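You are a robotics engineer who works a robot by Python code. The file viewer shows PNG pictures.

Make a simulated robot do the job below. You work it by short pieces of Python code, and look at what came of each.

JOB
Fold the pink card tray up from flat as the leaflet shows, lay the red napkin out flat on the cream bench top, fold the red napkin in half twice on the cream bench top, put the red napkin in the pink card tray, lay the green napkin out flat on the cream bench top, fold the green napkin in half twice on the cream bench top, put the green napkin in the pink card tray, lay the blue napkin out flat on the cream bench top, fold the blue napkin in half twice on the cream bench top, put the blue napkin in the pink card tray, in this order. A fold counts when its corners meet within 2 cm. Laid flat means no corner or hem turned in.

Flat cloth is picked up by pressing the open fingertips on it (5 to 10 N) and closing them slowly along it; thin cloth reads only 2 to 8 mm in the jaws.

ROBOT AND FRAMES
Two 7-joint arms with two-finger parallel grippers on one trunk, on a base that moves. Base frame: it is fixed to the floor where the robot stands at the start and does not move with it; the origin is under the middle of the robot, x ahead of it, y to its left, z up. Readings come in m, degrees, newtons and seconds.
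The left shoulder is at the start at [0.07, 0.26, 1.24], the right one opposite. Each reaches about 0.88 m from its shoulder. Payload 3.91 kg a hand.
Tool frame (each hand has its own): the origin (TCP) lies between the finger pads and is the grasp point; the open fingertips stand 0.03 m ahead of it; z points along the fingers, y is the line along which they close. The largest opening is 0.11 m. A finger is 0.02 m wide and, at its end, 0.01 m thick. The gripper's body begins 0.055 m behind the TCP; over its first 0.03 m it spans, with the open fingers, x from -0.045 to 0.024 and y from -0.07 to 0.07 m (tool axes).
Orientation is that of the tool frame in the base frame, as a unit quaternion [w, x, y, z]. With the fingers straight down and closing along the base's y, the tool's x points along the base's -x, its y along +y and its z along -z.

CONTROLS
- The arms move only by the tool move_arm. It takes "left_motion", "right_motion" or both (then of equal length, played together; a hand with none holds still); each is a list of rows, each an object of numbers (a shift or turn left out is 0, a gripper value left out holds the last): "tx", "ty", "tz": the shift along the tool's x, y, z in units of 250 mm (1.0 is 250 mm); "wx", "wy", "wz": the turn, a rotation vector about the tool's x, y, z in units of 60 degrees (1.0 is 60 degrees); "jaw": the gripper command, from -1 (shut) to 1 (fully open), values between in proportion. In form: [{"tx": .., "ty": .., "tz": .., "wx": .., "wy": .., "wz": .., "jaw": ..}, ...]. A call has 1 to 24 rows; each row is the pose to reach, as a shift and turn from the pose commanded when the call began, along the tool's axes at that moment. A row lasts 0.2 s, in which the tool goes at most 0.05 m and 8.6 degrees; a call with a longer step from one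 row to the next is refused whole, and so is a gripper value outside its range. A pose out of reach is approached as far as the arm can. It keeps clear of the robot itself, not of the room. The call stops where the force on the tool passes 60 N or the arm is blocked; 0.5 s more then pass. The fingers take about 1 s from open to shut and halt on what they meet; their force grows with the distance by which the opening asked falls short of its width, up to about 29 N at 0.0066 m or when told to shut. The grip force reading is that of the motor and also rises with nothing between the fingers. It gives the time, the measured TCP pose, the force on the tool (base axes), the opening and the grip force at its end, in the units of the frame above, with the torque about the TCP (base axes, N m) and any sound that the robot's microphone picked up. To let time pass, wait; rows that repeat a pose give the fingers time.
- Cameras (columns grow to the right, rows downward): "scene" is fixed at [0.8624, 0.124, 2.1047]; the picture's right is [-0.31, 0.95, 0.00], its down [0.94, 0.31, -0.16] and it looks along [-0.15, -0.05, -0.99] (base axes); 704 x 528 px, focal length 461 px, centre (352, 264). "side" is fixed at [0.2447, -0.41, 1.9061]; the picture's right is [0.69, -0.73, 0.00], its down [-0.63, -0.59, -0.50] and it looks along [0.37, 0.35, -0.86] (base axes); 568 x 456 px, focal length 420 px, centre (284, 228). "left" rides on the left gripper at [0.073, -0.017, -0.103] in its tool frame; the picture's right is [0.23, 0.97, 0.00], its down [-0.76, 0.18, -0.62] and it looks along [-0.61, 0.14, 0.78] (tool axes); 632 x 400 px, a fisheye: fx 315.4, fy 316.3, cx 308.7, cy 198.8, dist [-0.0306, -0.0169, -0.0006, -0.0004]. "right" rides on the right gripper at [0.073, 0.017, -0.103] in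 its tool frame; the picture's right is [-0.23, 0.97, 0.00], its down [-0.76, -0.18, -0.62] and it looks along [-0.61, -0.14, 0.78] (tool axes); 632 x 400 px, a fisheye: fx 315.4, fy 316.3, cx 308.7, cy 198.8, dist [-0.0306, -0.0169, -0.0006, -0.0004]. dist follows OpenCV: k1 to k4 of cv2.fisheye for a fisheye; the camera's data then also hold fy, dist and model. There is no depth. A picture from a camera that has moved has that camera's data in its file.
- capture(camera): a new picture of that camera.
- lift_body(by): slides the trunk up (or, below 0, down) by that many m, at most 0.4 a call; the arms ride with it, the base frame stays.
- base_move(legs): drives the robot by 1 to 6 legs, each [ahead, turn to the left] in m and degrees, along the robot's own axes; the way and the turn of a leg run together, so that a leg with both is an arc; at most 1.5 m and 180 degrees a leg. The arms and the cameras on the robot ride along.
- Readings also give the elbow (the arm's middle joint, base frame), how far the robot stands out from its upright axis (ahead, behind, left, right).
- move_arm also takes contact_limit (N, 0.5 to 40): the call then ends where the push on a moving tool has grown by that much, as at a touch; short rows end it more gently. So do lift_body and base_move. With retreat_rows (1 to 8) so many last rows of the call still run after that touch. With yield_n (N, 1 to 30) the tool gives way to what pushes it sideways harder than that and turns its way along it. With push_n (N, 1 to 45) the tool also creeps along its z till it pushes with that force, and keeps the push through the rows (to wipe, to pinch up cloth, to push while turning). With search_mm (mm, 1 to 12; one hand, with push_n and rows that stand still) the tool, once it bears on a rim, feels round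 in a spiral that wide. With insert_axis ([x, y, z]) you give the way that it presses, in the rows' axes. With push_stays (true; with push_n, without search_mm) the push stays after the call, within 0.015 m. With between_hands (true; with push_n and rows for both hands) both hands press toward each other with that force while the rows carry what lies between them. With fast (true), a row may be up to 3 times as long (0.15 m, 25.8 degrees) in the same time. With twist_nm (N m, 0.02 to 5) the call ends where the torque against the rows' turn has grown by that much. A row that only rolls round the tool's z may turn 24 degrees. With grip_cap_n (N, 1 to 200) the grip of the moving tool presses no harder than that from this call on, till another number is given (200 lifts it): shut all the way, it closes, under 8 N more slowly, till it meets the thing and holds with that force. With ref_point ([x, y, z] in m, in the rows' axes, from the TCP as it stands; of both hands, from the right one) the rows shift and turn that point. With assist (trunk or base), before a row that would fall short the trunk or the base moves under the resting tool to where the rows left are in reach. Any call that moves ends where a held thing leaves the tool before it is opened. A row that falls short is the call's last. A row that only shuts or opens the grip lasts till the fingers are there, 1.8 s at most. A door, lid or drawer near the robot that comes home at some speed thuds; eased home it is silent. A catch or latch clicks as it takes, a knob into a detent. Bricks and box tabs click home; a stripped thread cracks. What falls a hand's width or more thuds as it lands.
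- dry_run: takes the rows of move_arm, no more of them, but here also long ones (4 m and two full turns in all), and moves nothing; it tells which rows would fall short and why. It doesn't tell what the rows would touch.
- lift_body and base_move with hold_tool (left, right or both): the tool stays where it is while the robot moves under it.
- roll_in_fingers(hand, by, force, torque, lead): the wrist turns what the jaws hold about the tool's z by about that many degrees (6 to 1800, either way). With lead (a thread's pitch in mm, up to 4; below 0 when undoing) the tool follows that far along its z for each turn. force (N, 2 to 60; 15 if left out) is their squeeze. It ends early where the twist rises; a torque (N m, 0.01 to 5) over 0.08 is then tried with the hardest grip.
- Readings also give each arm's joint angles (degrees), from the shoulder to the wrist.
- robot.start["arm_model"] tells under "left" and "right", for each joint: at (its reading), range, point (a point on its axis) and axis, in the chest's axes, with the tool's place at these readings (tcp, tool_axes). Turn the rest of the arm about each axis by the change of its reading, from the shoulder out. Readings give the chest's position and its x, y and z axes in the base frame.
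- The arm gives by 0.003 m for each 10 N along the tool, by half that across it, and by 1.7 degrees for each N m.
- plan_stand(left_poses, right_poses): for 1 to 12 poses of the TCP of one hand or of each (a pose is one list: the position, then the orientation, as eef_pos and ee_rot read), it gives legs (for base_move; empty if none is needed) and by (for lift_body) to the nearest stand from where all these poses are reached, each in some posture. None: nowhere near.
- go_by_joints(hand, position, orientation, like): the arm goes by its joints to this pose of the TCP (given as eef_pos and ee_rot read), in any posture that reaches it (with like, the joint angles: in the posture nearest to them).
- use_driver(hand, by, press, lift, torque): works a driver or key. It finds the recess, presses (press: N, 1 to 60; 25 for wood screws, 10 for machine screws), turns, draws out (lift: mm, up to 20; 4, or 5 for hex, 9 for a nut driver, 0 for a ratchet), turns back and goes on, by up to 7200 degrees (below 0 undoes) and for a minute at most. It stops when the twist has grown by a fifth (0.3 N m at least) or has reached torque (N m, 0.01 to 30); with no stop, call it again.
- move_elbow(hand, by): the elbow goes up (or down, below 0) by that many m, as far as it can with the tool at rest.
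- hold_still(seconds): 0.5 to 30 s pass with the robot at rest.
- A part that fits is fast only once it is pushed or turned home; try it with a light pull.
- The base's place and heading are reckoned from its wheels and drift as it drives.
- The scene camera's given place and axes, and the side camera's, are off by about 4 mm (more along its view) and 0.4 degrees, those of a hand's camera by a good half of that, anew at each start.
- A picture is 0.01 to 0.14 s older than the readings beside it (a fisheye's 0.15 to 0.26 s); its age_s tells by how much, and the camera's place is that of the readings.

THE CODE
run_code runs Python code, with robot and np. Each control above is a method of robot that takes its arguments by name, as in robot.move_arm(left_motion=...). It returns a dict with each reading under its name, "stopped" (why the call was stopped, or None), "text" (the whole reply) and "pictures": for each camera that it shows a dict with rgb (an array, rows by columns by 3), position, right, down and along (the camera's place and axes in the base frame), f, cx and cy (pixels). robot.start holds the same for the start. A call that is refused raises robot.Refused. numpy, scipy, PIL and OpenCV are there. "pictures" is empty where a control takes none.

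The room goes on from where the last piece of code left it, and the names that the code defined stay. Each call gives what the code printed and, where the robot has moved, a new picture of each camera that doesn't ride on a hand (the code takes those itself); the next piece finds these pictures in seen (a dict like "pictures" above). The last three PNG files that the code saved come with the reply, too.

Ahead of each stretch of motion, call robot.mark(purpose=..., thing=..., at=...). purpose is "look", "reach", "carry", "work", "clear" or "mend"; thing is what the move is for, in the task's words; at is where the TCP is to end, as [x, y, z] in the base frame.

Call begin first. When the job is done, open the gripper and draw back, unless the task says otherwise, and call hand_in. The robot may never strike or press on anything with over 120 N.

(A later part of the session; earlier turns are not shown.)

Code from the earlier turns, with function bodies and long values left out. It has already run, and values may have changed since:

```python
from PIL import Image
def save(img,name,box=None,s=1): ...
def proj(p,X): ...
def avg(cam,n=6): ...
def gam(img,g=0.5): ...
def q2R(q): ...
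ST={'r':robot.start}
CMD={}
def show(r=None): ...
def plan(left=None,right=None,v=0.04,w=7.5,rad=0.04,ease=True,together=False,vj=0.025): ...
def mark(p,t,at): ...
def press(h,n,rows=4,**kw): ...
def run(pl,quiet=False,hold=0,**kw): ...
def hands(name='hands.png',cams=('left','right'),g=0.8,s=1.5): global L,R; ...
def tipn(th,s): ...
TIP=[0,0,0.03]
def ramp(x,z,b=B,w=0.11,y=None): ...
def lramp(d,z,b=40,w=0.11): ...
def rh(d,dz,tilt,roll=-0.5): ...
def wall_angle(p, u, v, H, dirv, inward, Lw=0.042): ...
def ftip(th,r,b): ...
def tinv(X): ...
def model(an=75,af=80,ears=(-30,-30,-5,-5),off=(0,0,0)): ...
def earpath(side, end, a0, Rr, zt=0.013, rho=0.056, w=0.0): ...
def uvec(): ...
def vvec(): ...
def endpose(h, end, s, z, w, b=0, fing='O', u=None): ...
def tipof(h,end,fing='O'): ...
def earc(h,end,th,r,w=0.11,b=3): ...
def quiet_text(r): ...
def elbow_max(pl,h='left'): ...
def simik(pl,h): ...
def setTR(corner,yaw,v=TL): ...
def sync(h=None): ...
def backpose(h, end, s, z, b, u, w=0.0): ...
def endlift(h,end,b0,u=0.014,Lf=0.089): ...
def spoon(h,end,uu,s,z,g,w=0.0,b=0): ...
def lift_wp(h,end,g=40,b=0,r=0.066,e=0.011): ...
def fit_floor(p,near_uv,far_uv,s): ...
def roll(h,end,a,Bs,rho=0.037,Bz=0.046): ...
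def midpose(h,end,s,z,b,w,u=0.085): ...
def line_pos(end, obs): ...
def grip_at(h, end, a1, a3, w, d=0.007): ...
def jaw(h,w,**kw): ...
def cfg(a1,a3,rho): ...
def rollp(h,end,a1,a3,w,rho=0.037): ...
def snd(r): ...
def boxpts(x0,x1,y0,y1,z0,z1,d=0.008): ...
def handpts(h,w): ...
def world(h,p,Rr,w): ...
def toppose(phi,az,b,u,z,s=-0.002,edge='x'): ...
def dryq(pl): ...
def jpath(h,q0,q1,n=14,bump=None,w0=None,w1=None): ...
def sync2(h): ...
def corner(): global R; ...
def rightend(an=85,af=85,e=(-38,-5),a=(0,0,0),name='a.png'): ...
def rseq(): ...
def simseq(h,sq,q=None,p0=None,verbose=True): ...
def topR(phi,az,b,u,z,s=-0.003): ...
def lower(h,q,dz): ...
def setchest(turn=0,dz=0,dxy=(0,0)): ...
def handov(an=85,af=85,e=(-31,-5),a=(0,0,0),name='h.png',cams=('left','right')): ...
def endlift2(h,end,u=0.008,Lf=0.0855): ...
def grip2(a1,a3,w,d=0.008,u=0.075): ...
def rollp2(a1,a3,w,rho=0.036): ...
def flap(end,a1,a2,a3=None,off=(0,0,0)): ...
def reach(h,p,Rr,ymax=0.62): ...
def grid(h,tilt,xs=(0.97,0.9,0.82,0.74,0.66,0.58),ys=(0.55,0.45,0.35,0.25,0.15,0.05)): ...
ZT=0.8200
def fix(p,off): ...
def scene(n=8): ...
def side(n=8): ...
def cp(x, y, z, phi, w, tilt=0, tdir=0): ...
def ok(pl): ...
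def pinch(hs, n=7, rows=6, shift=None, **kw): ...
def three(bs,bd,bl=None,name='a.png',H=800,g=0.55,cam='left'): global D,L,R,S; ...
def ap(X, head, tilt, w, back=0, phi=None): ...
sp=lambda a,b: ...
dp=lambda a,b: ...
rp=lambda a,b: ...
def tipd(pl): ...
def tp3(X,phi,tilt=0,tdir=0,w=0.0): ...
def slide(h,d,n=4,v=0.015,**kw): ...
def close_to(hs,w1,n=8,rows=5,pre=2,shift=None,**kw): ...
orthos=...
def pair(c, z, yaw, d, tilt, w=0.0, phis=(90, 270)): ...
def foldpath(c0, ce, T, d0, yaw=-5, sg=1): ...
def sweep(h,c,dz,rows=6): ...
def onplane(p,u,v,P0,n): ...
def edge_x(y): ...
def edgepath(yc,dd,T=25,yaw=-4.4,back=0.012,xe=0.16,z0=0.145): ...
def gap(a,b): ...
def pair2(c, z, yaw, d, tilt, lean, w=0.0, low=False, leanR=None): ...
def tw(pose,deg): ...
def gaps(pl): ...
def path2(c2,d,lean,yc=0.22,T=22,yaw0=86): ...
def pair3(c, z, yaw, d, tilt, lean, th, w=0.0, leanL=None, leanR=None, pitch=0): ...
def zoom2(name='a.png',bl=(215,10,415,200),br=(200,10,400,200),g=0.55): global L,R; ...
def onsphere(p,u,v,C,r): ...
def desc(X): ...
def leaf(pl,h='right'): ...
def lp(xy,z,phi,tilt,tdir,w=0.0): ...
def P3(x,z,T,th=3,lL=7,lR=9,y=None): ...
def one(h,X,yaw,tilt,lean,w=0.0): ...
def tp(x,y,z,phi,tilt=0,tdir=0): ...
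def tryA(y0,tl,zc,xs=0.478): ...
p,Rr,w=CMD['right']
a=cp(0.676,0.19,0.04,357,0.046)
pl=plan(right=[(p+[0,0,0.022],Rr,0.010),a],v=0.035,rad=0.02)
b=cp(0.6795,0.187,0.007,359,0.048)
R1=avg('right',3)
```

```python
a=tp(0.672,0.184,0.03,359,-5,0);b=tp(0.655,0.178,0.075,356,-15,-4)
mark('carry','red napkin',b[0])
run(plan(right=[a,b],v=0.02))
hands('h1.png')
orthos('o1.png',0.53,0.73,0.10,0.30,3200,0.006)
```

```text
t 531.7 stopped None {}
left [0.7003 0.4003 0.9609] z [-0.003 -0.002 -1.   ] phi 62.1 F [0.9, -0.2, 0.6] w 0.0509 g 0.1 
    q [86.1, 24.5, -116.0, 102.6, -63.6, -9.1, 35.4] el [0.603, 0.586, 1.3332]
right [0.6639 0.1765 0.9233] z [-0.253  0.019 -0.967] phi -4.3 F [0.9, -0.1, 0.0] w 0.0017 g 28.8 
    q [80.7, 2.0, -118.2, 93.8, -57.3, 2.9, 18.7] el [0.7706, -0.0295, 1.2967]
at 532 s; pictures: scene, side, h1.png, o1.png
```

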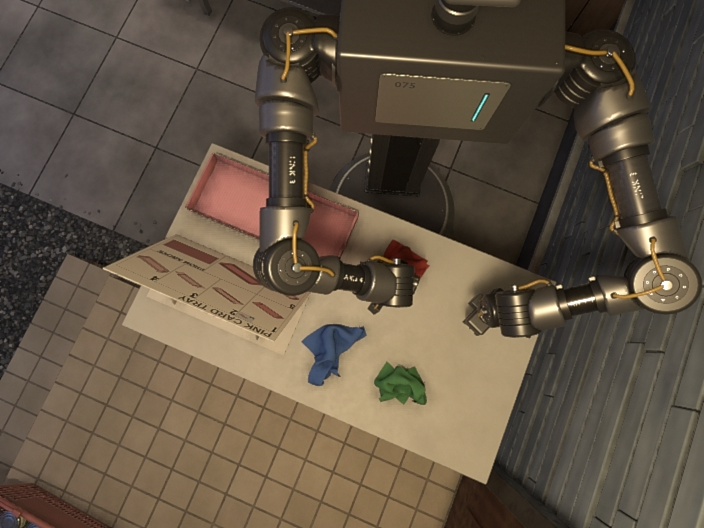

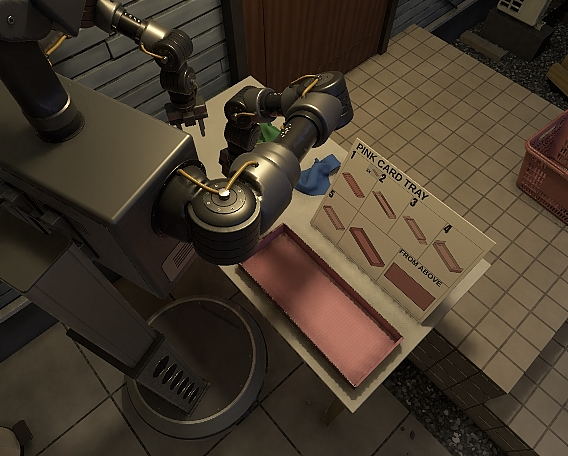

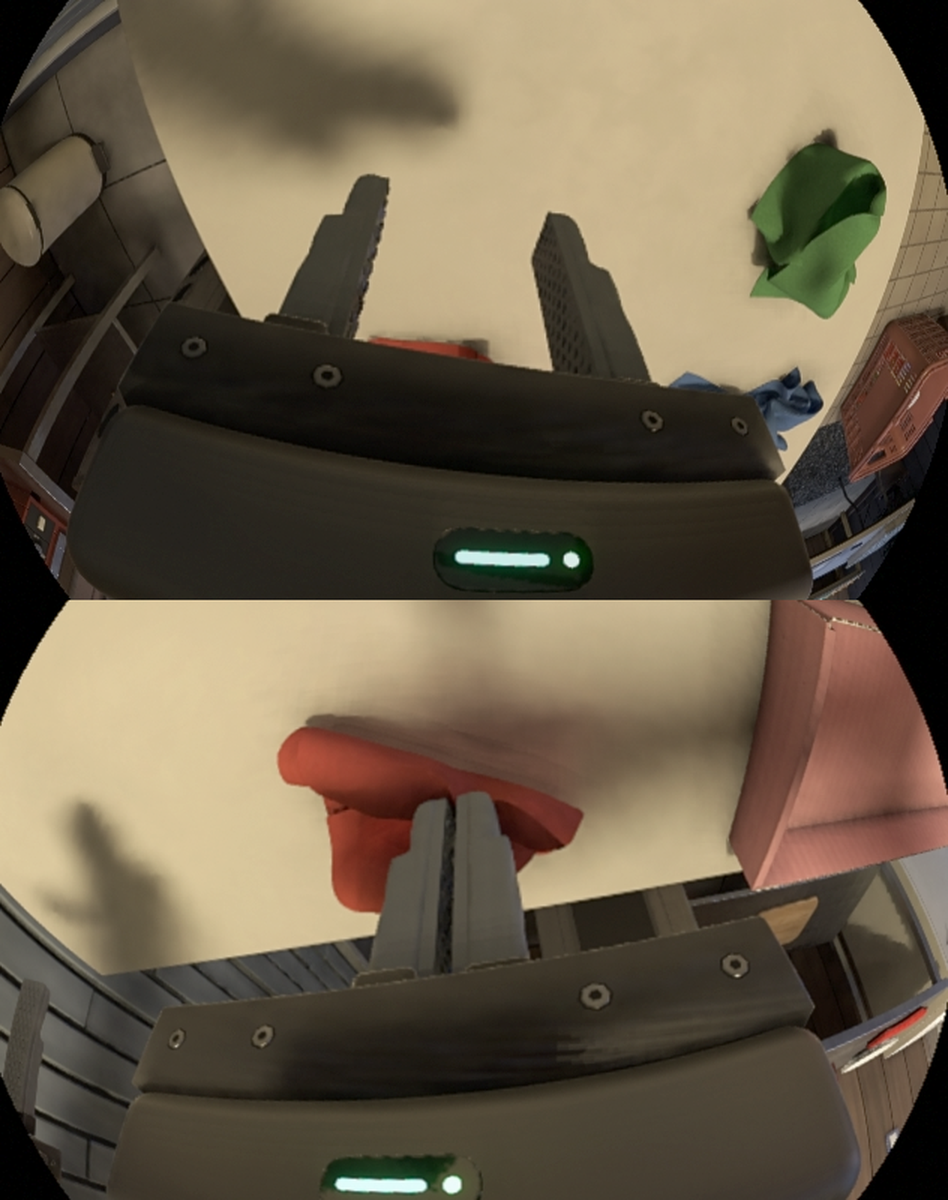

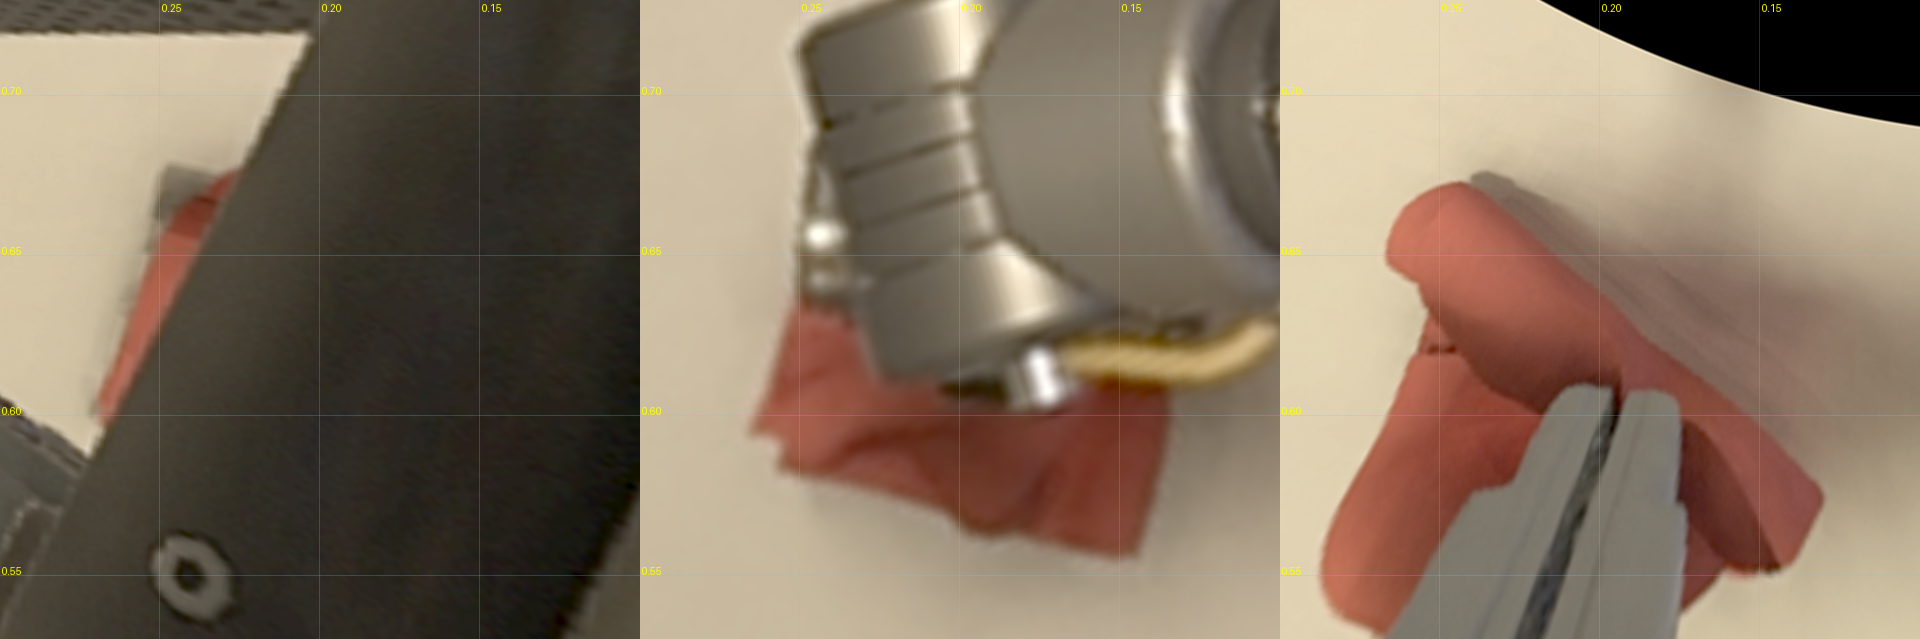

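```python
def pathA(tl,zc,xs=0.478,ys=-0.285):
    return [tp(0.63,0.165,0.14,352,-24,-8),tp(0.61,0.08,zc,350,tl,-10),tp(0.58,-0.12,zc,350,tl,-10),tp(0.53,-0.26,zc,350,tl,-15),tp(xs,ys,zc-0.01,350,tl,-15)]
for tl in (-30,-38):
  for zc in (0.19,0.21):
    A=pathA(tl,zc)+[tp(0.478,-0.285,0.12,350,tl,-15),tp(0.54,-0.315,0.085,350,tl,-15),tp(0.63,-0.35,0.03,355,-10,-15)]
    pl=plan(right=A);print(tl,zc,dryq(pl)[:230],leaf(pl),len(pl['right']),simik(pl,'right')[1])
```

```text
-30 0.19 every row is in reach 0.123 22 [  80.   78. -136.  106.  -42.   -8.  -49.]
-30 0.21 every row is in reach 0.123 23 [  81.   78. -137.  106.  -41.   -8.  -49.]
-38 0.19 every row is in reach 0.123 23 [  79.   79. -135.  106.  -42.   -8.  -49.]
-38 0.21 every row is in reach 0.123 24 [  79.   79. -135.  106.  -42.   -8.  -49.]
at 532 s; pictures: scene, side
```

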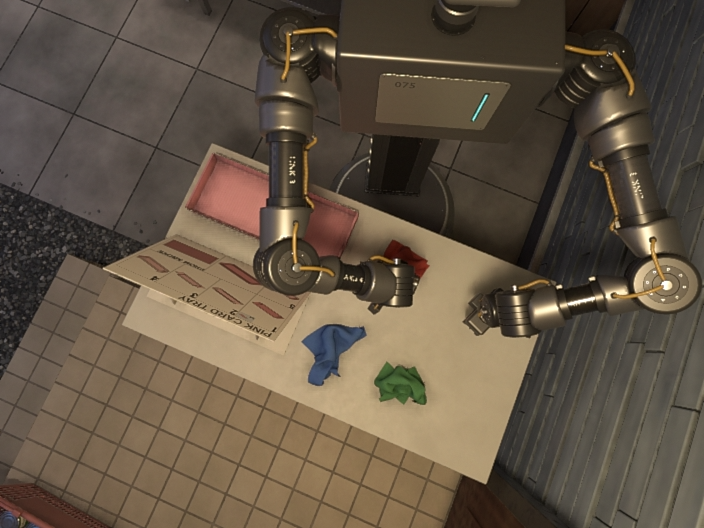

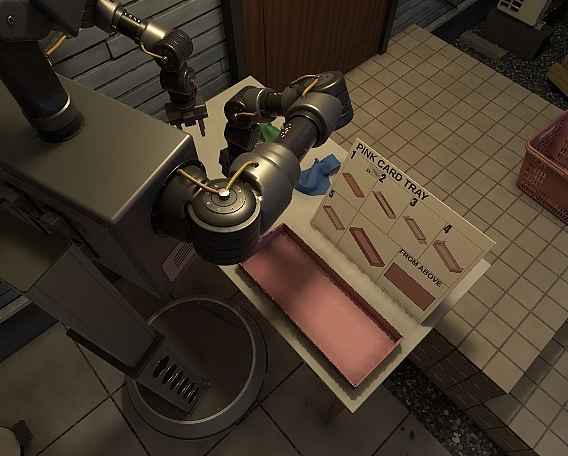

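```python
A=[tp(0.63,0.165,0.14,358,-26,-3),tp(0.61,0.08,0.20,359,-35,-3),tp(0.58,-0.12,0.205,360,-35,-3),tp(0.53,-0.26,0.205,360,-35,-3),tp(0.50,-0.30,0.20,360,-35,-3)]
pl=plan(right=A,v=0.032);print(dryq(pl)[:200],leaf(pl))
if ok(pl):
    mark('carry','red napkin',A[-1][0])
    run(pl)
hands('h1.png',cams=('right',),s=2)
three((170,110,290,230),(230,280,380,430),None,'t1.png')
```

```text
every row is in reach 0.216
t 536.6 stopped None {}
left [0.7001 0.4004 0.9593] z [-0.003 -0.002 -1.   ] phi 62.1 F [0.1, 0.7, -0.2] w 0.0509 g 0.0 
    q [86.1, 24.5, -116.0, 102.6, -63.6, -9.1, 35.4] el [0.603, 0.586, 1.3332]
right [ 0.5155 -0.3028  1.0413] z [-0.572  0.034 -0.819] phi 0.4 F [0.3, -0.1, -0.1] w 0.0017 g 29.4 
    q [98.6, 87.3, -127.9, 136.0, -84.6, 10.7, -30.2] el [0.5437, -0.4854, 1.3587]
x0 0 x0 800
at 538 s; pictures: scene, side, h1.png, t1.png
```

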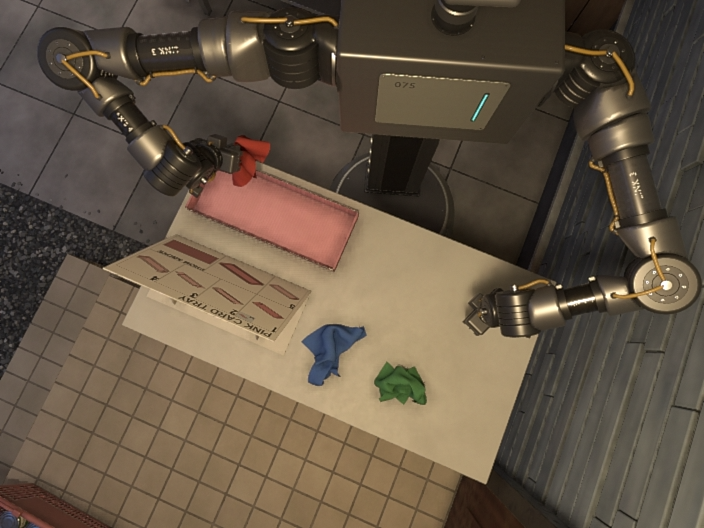

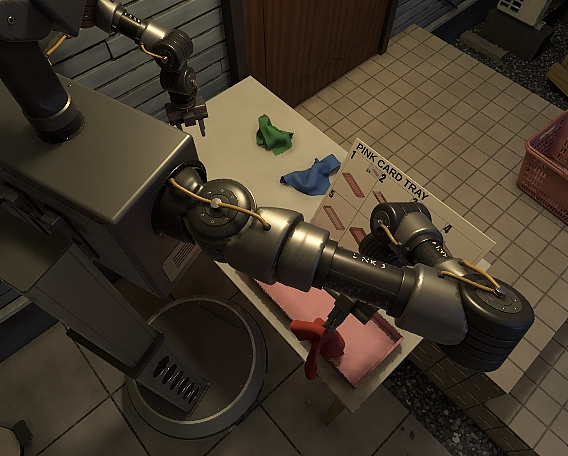

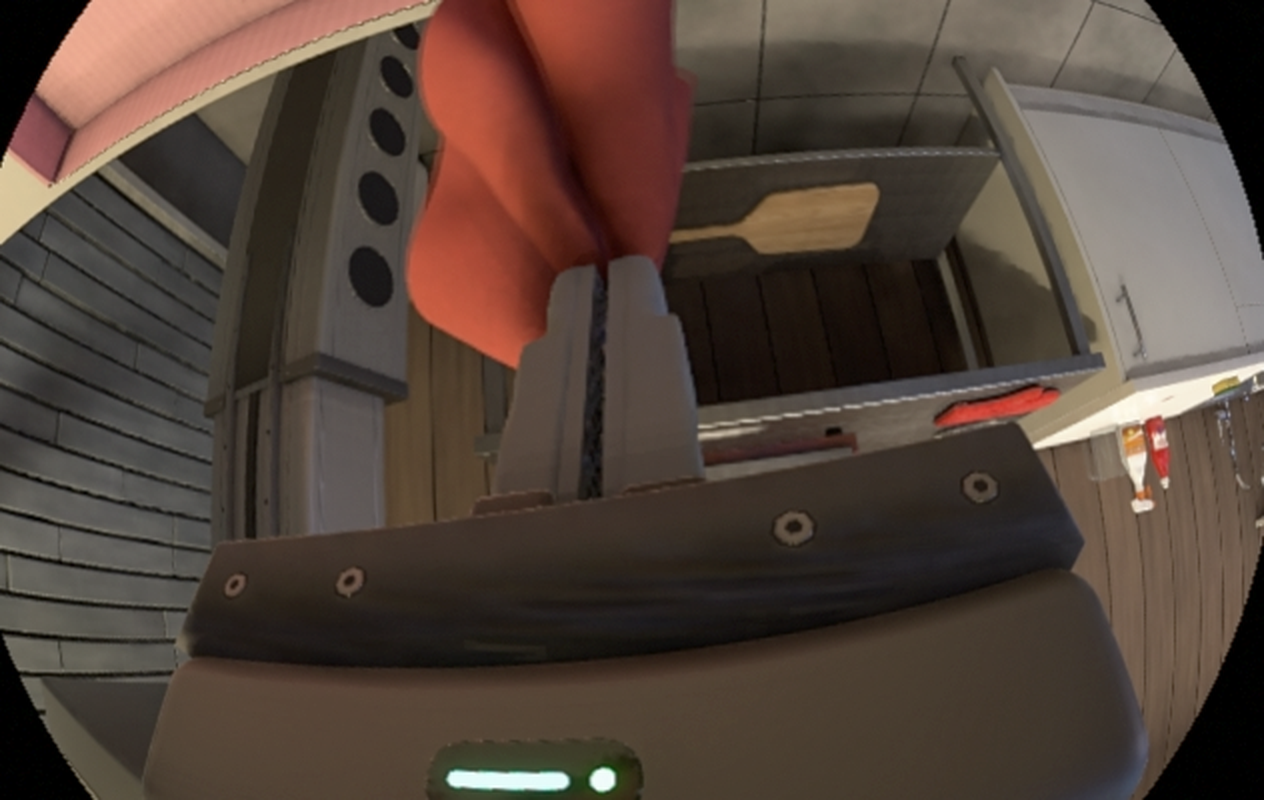

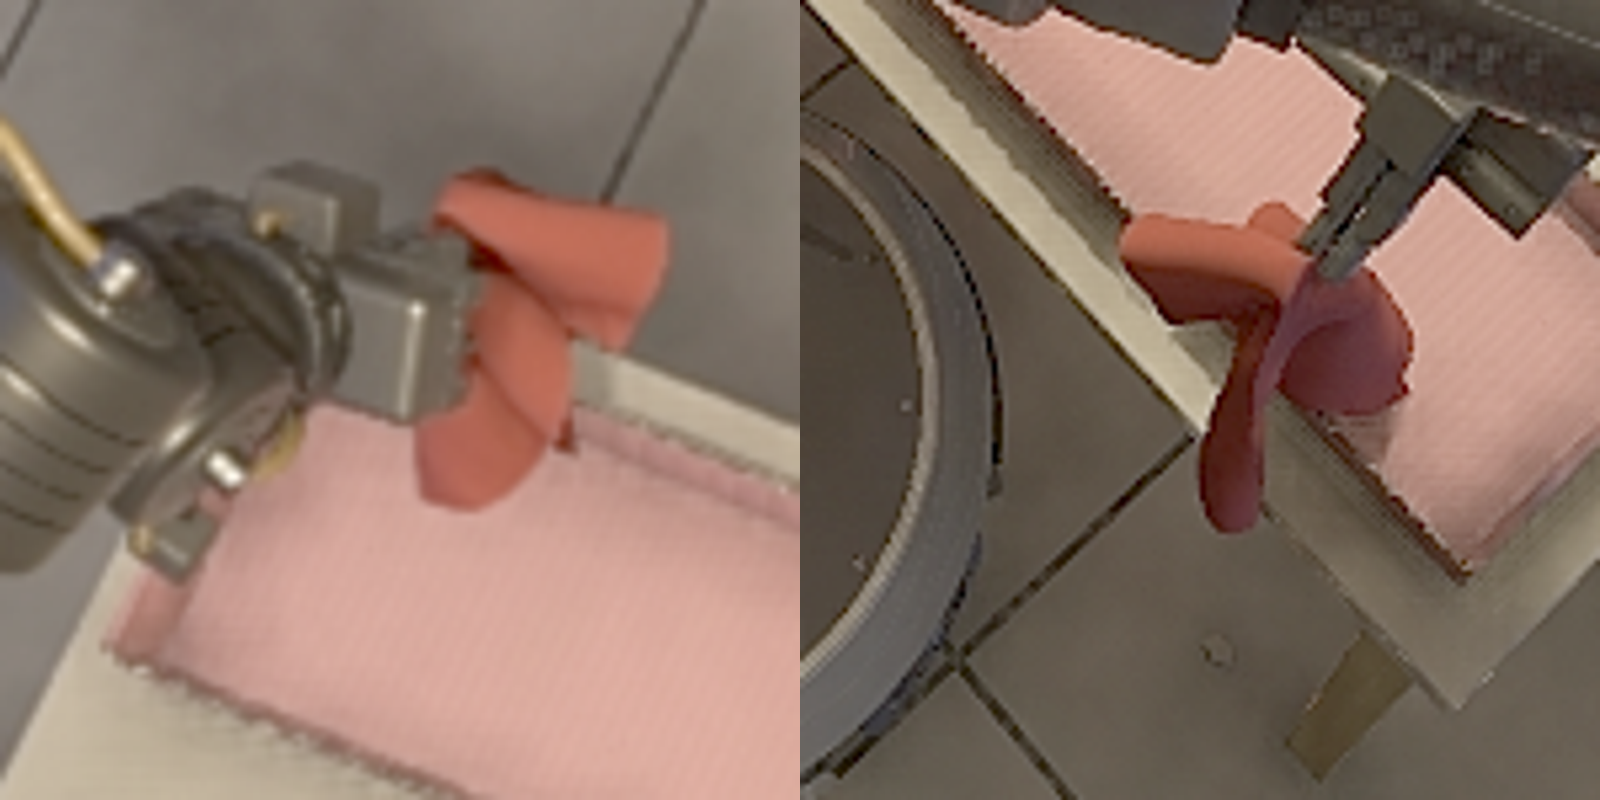

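```python
S=scene(12);D=side(12);R=avg('right',6)
a=Image.fromarray(gam(S['rgb'],0.5)).crop((215,125,285,195)).resize((980,980),Image.BICUBIC)
b=Image.fromarray(gam(D['rgb'],0.4)).crop((282,308,358,384)).resize((980,980),Image.BICUBIC)
im=Image.new('RGB',(1960,980));im.paste(a,(0,0));im.paste(b,(980,0));im.save('t1.png')
save(gam(R['rgb'],0.6),'z1.png',(180,0,380,220),6)
P=np.array(ST['r']['right_eef_pos'])+q2R(ST['r']['right_ee_rot']).apply(TIP)
for d in (0,0.05,0.1,0.15): print(d,(np.array(proj(S,P-[0,0,d]))-[215,125])*14,(np.array(proj(D,P-[0,0,d]))-[282,308])*980/76+[980,0],(np.array(proj(R,P-[0,0,d]))-[180,0])*6)
```

```text
0 [275.5685 318.3426] [1581.8195  289.1905] [784.6542 870.3069]
0.05 [343.3404 427.7017] [1555.5003  373.5026] [728.955  400.0909]
0.1 [405.7409 528.3935] [1531.4811  450.4468] [689.3697  78.4964]
0.15 [463.3843 621.409 ] [1509.473   520.9484] [ 661.6768 -139.8391]
at 538 s; pictures: t1.png, z1.png
```

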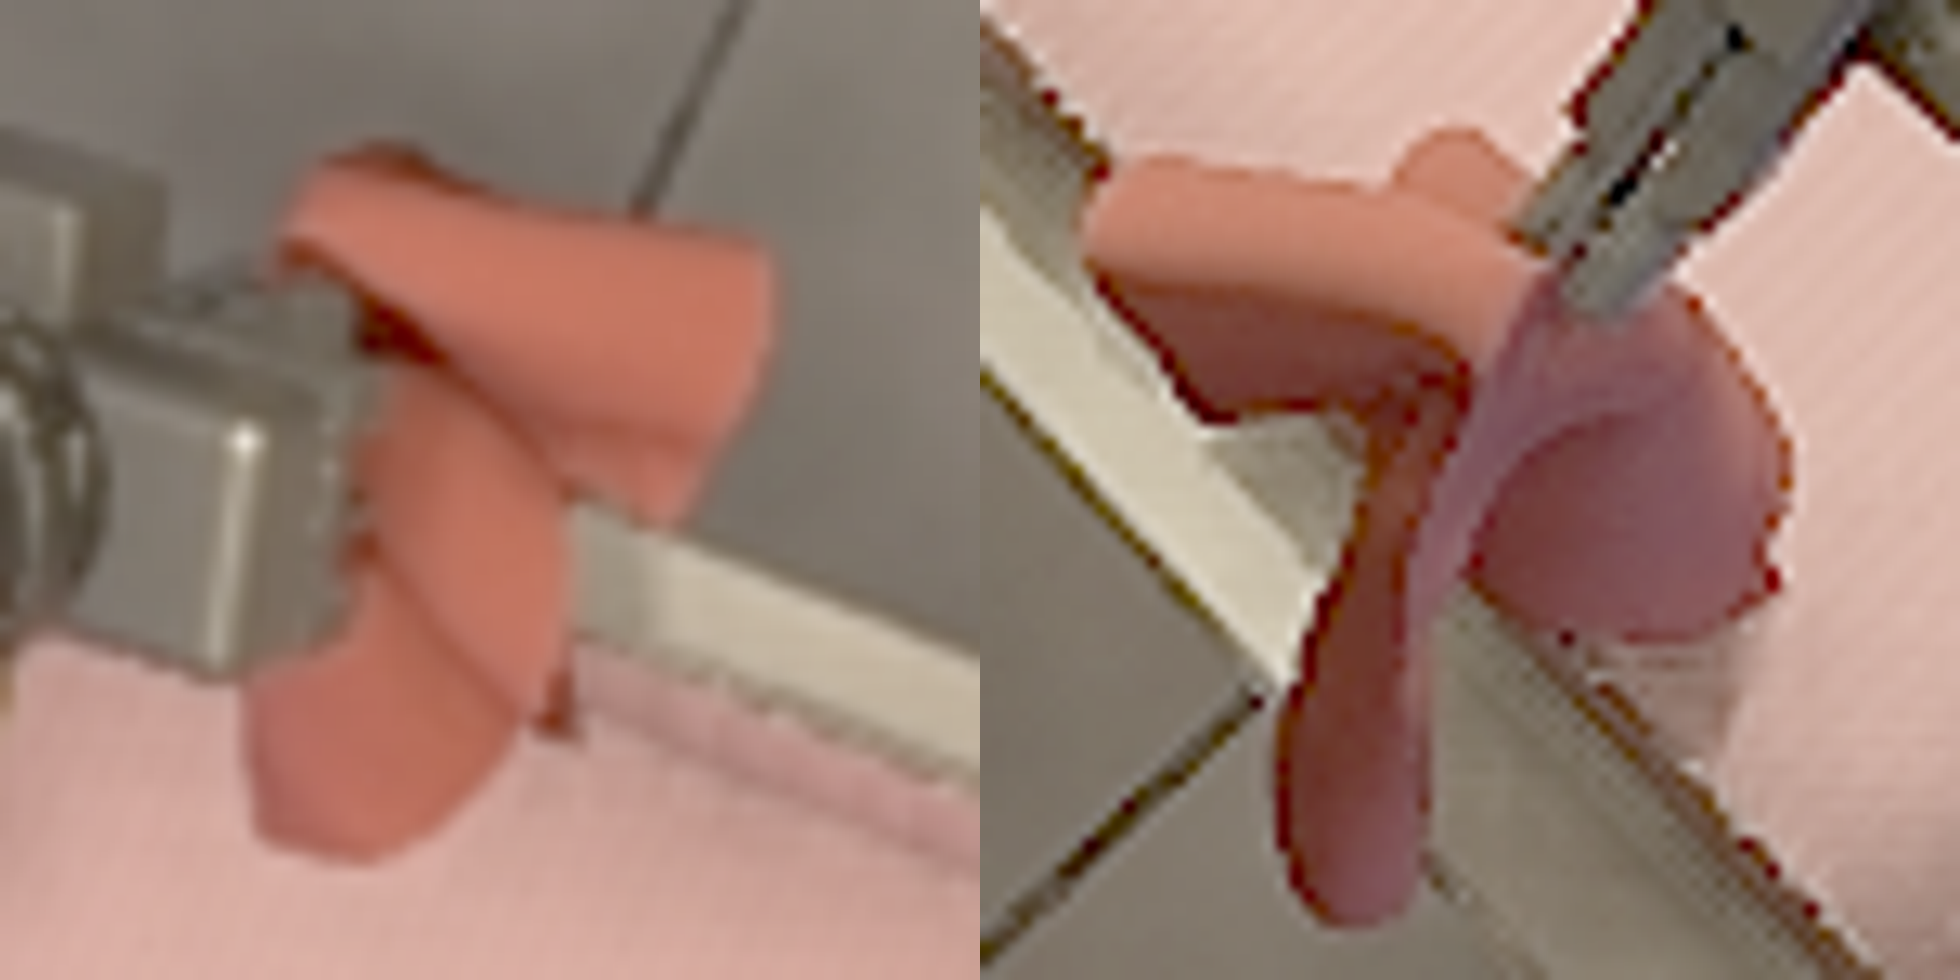

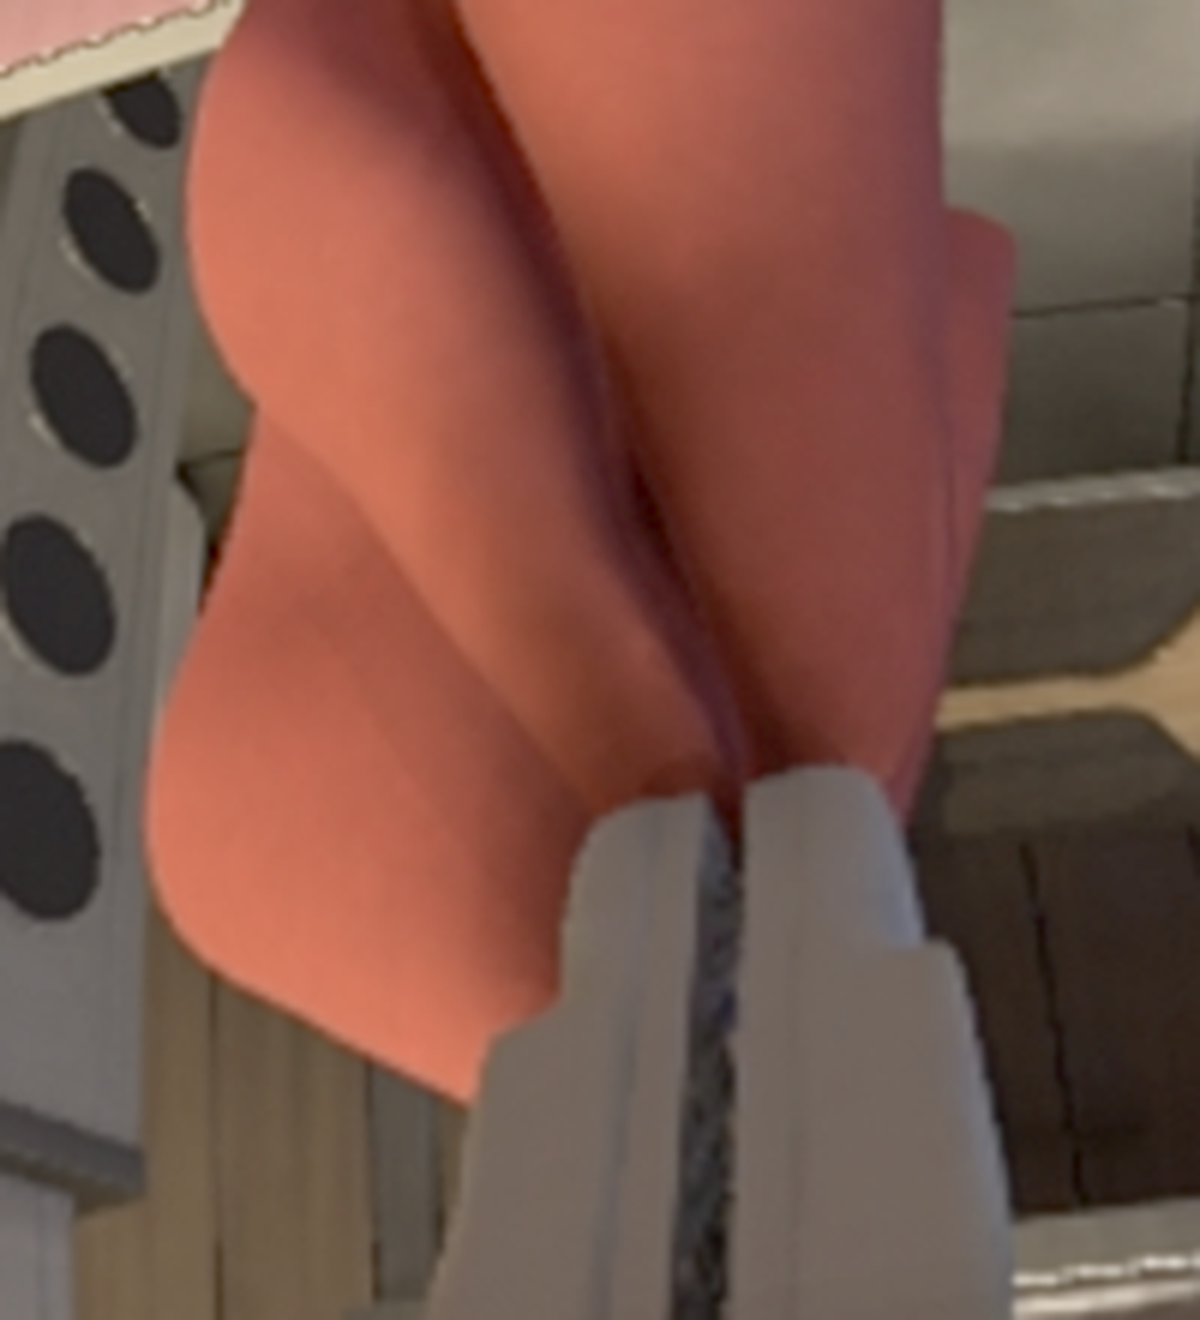

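```python
yc=0.22;ex=edge_x(yc)
A=[tp(0.565,-0.14,0.215,360,-35,-3),tp(0.54,0.08,0.22,360,-35,-3),tp(ex-0.04,yc,0.21,360,-32,-3),tp(ex-0.04,yc,0.125,360,-30,-3),tp(ex+0.04,yc-0.005,0.085,360,-25,-3),tp(ex+0.12,yc-0.012,0.045,360,-15,-3),tp(ex+0.205,yc-0.02,0.025,360,-5,-3)]
pl=plan(right=A,v=0.034);print(dryq(pl)[:250],leaf(pl),min(gap(CMD['left'],x) for x in pl['right']))
if ok(pl):
    mark('mend','red napkin',A[-1][0])
    run(pl)
hands('h1.png')
orthos('o1.png',0.50,0.76,0.08,0.34,2450,0.006)
```

```text
every row is in reach 0.243 0.07532962392480684
t 544.7 stopped None {}
left [0.7003 0.4002 0.9595] z [-0.003 -0.002 -1.   ] phi 62.1 F [-0.1, 0.7, 0.1] w 0.0509 g 0.1 
    q [86.4, 24.6, -115.8, 102.9, -63.9, -8.9, 35.7] el [0.6055, 0.5851, 1.3365]
right [0.7075 0.1996 0.8736] z [-0.088  0.006 -0.996] phi -0.2 F [-0.8, 0.0, -0.2] w 0.0017 g 29.0 
    q [78.7, -4.7, -125.3, 81.5, -53.1, -1.5, 11.3] el [0.7552, 0.0096, 1.2784]
at 545 s; pictures: scene, side, h1.png, o1.png
```

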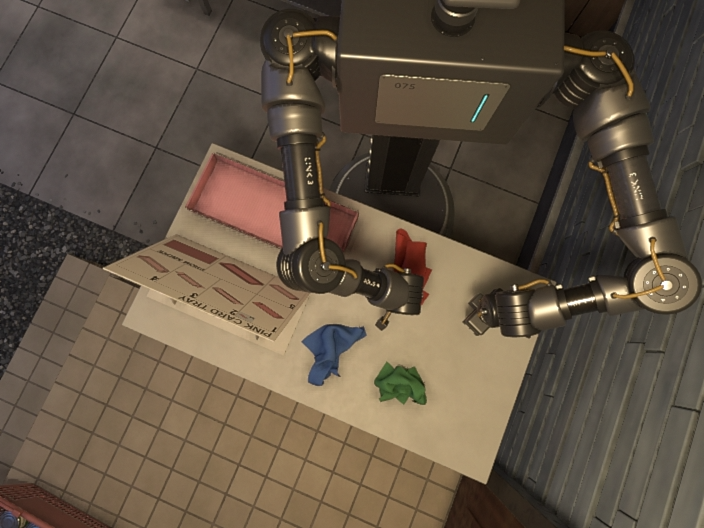

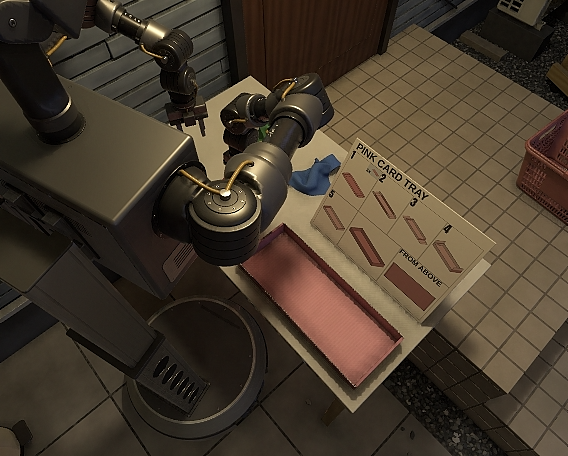

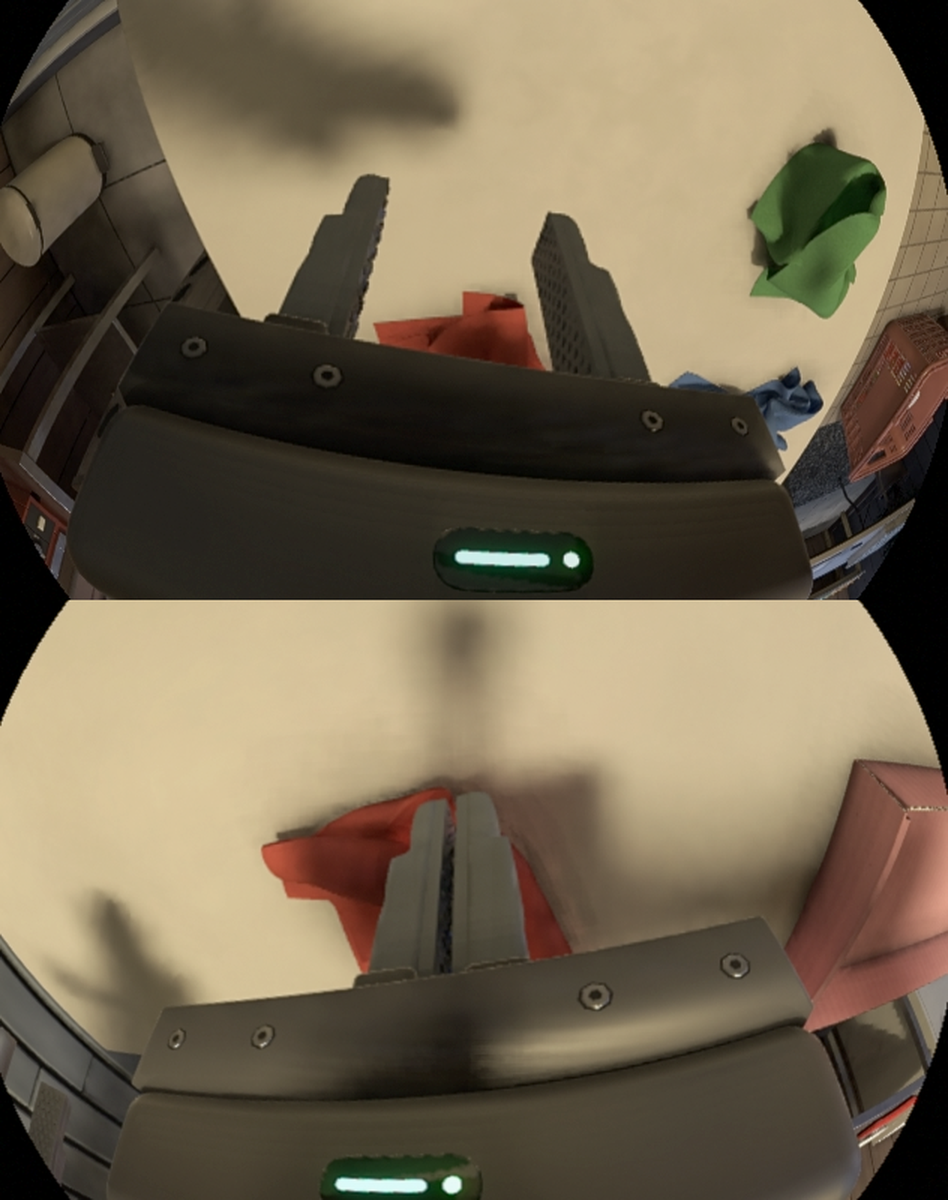

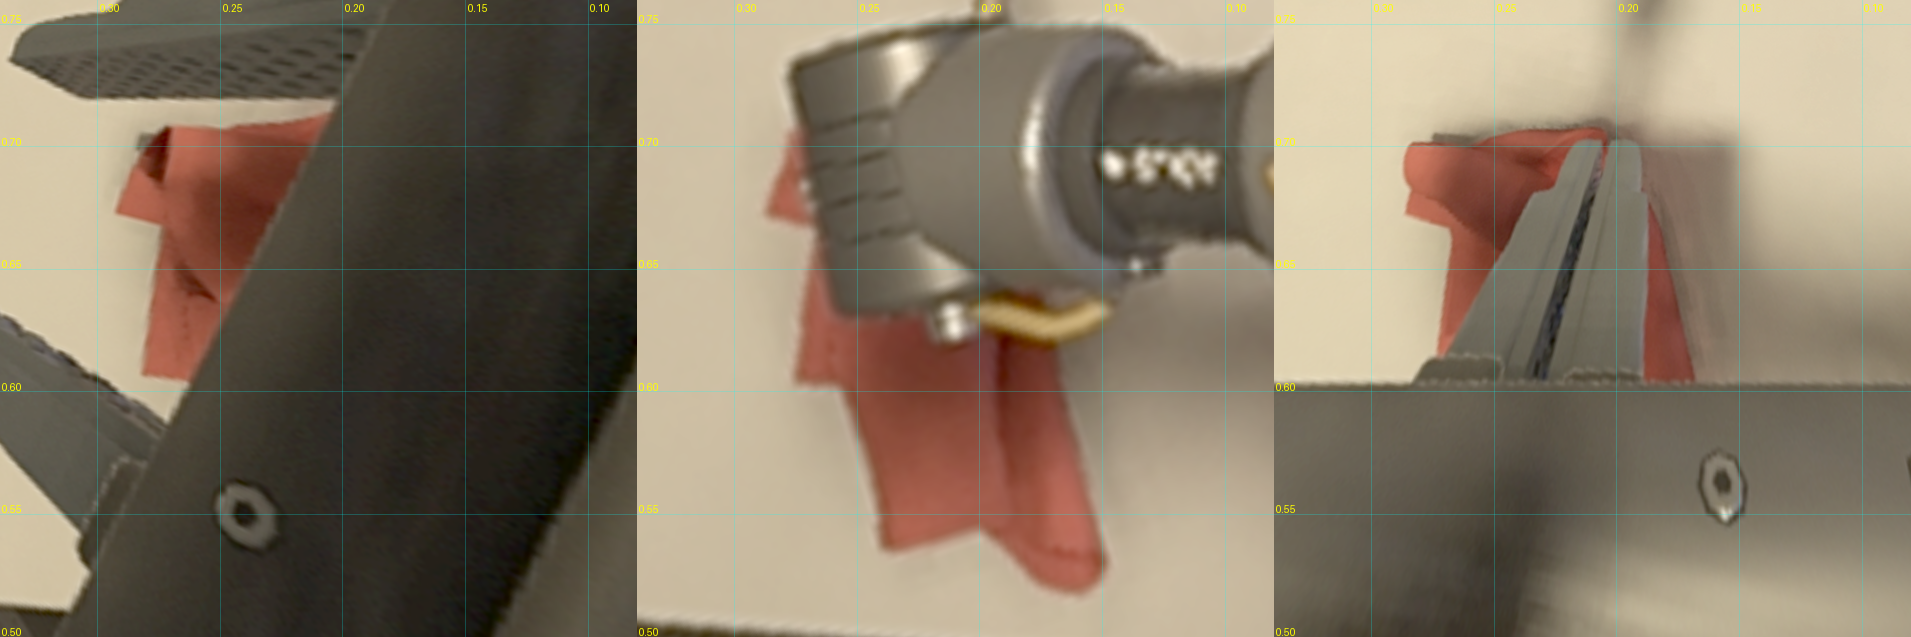

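```python
p,Rr,w=CMD['right']
A=[(p+[0,0,0.004],Rr,0.025),tp3(np.array([0.705,0.185,ZT+0.08]),350,0,0,0.034),tp3(np.array([0.68,0.06,ZT+0.17]),290,20,70,0.034)]
pl=plan(right=A,v=0.04,vj=0.012);print(dryq(pl)[:250],leaf(pl))
if ok(pl):
    mark('mend','red napkin',A[-1][0])
    run(pl)
hands('h1.png')
orthos('o1.png',0.49,0.75,0.10,0.36,2450,0.004)
```

```text
every row is in reach 0.19
t 548.1 stopped None {}
left [0.7001 0.4003 0.9595] z [-0.003 -0.002 -1.   ] phi 62.1 F [0.2, 1.1, -0.9] w 0.0509 g 0.0 
    q [86.2, 24.5, -115.9, 102.7, -63.7, -9.0, 35.5] el [0.603, 0.589, 1.3342]
right [0.6769 0.0497 1.0171] z [ 0.12  0.32 -0.94] phi -68.6 F [-0.8, -0.5, -0.1] w 0.0337 g 0.1 
    q [86.6, 31.7, -114.4, 136.6, -56.8, -34.4, 88.5] el [0.7796, -0.224, 1.339]
at 548 s; pictures: scene, side, h1.png, o1.png
```

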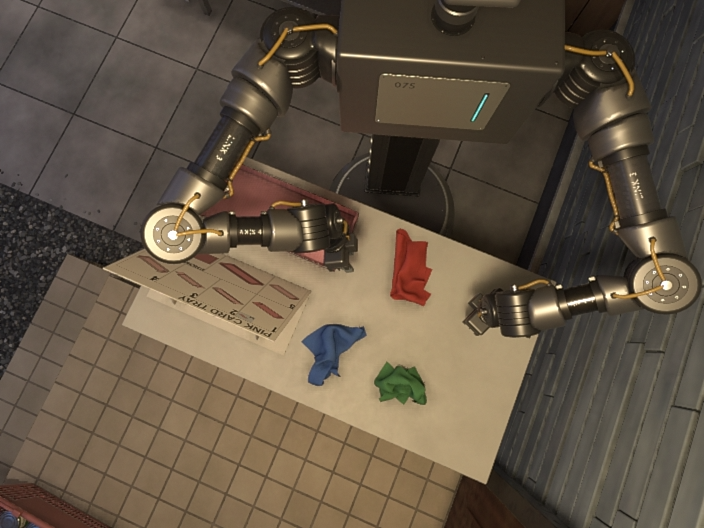

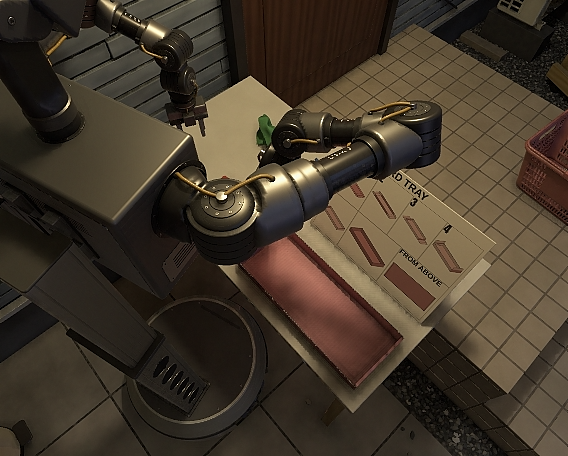

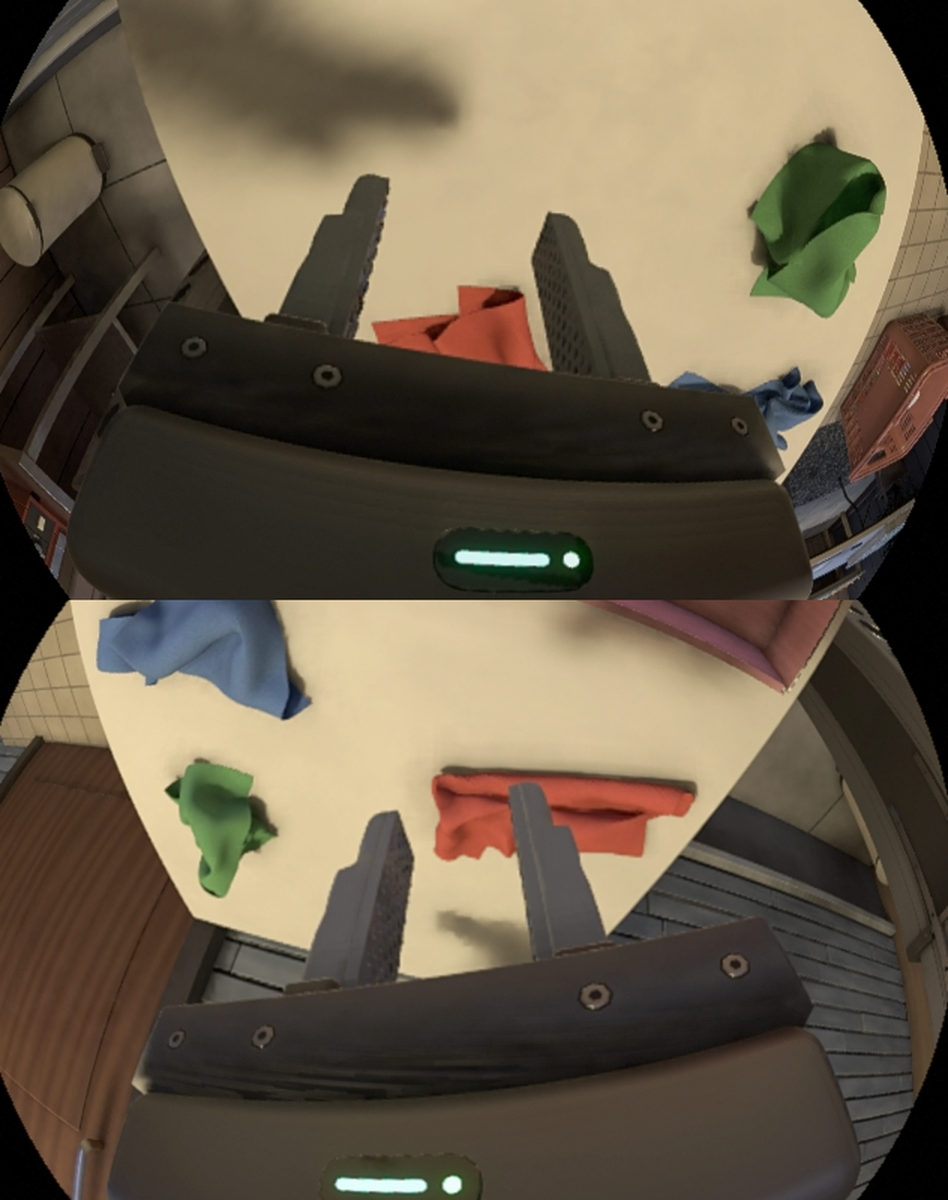

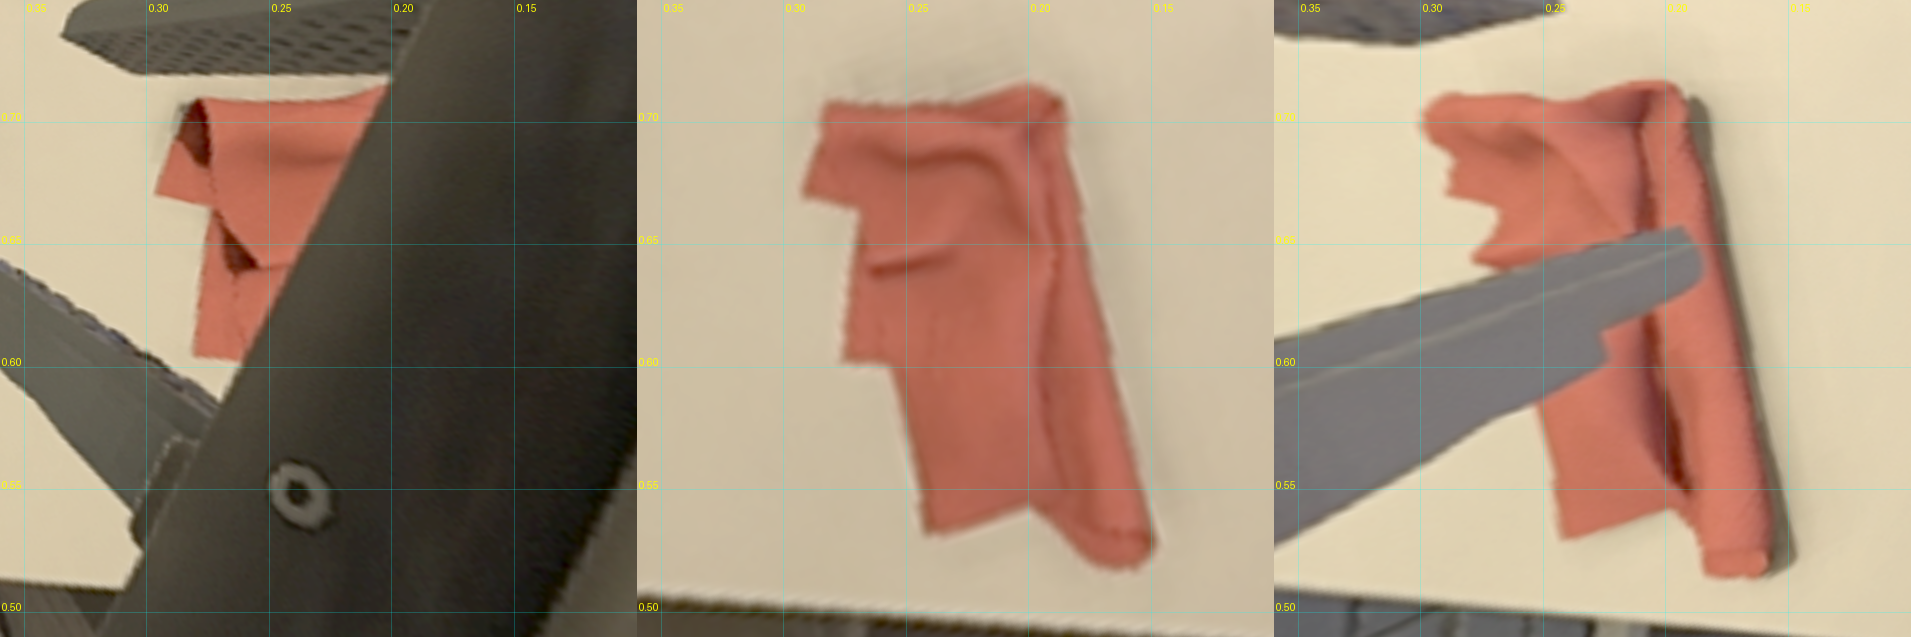

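```python
a=cp(0.585,0.262,0.07,95,0.05);b=cp(0.567,0.237,0.005,101,0.05)
pl=plan(left=[a,cp(0.567,0.237,0.022,101,0.05),b],v=0.04);print(dryq(pl)[:250],simik(pl,'left'),min(gap(x,CMD['right']) for x in pl['left']))
if ok(pl):
    mark('mend','red napkin',b[0])
    run(pl,quiet=True)
    L1=avg('left',2)
    pinch('left',n=7.5,rows=6)
    show()
    hands('h1.png')
    save(gam(L1['rgb'],0.7),'z0.png',(150,0,470,250),3)
```

```text
every row is in reach (array([0.58, 0.57, 0.55, 0.53, 0.5 , 0.48, 0.46, 0.45, 0.45]), array([  66.,    4., -118.,  106.,  -68.,  -31.,  100.])) 0.13203854616666955
t 555.3 stopped None {}
left [0.5673 0.2367 0.8507] z [-0.001 -0.004 -1.   ] phi 101.0 F [0.5, -0.3, 5.6] w 0.0026 g 29.5 
    q [65.2, 4.3, -118.0, 105.7, -67.4, -31.7, 98.6] el [0.6207, 0.4564, 1.2005]
right [0.6766 0.0498 1.017 ] z [ 0.118  0.319 -0.94 ] phi -68.5 F [-0.2, 0.2, 0.4] w 0.0337 g 0.2 
    q [86.4, 31.7, -114.4, 136.4, -56.7, -34.4, 88.1] el [0.7796, -0.224, 1.339]
at 555 s; pictures: scene, side, h1.png, z0.png
```

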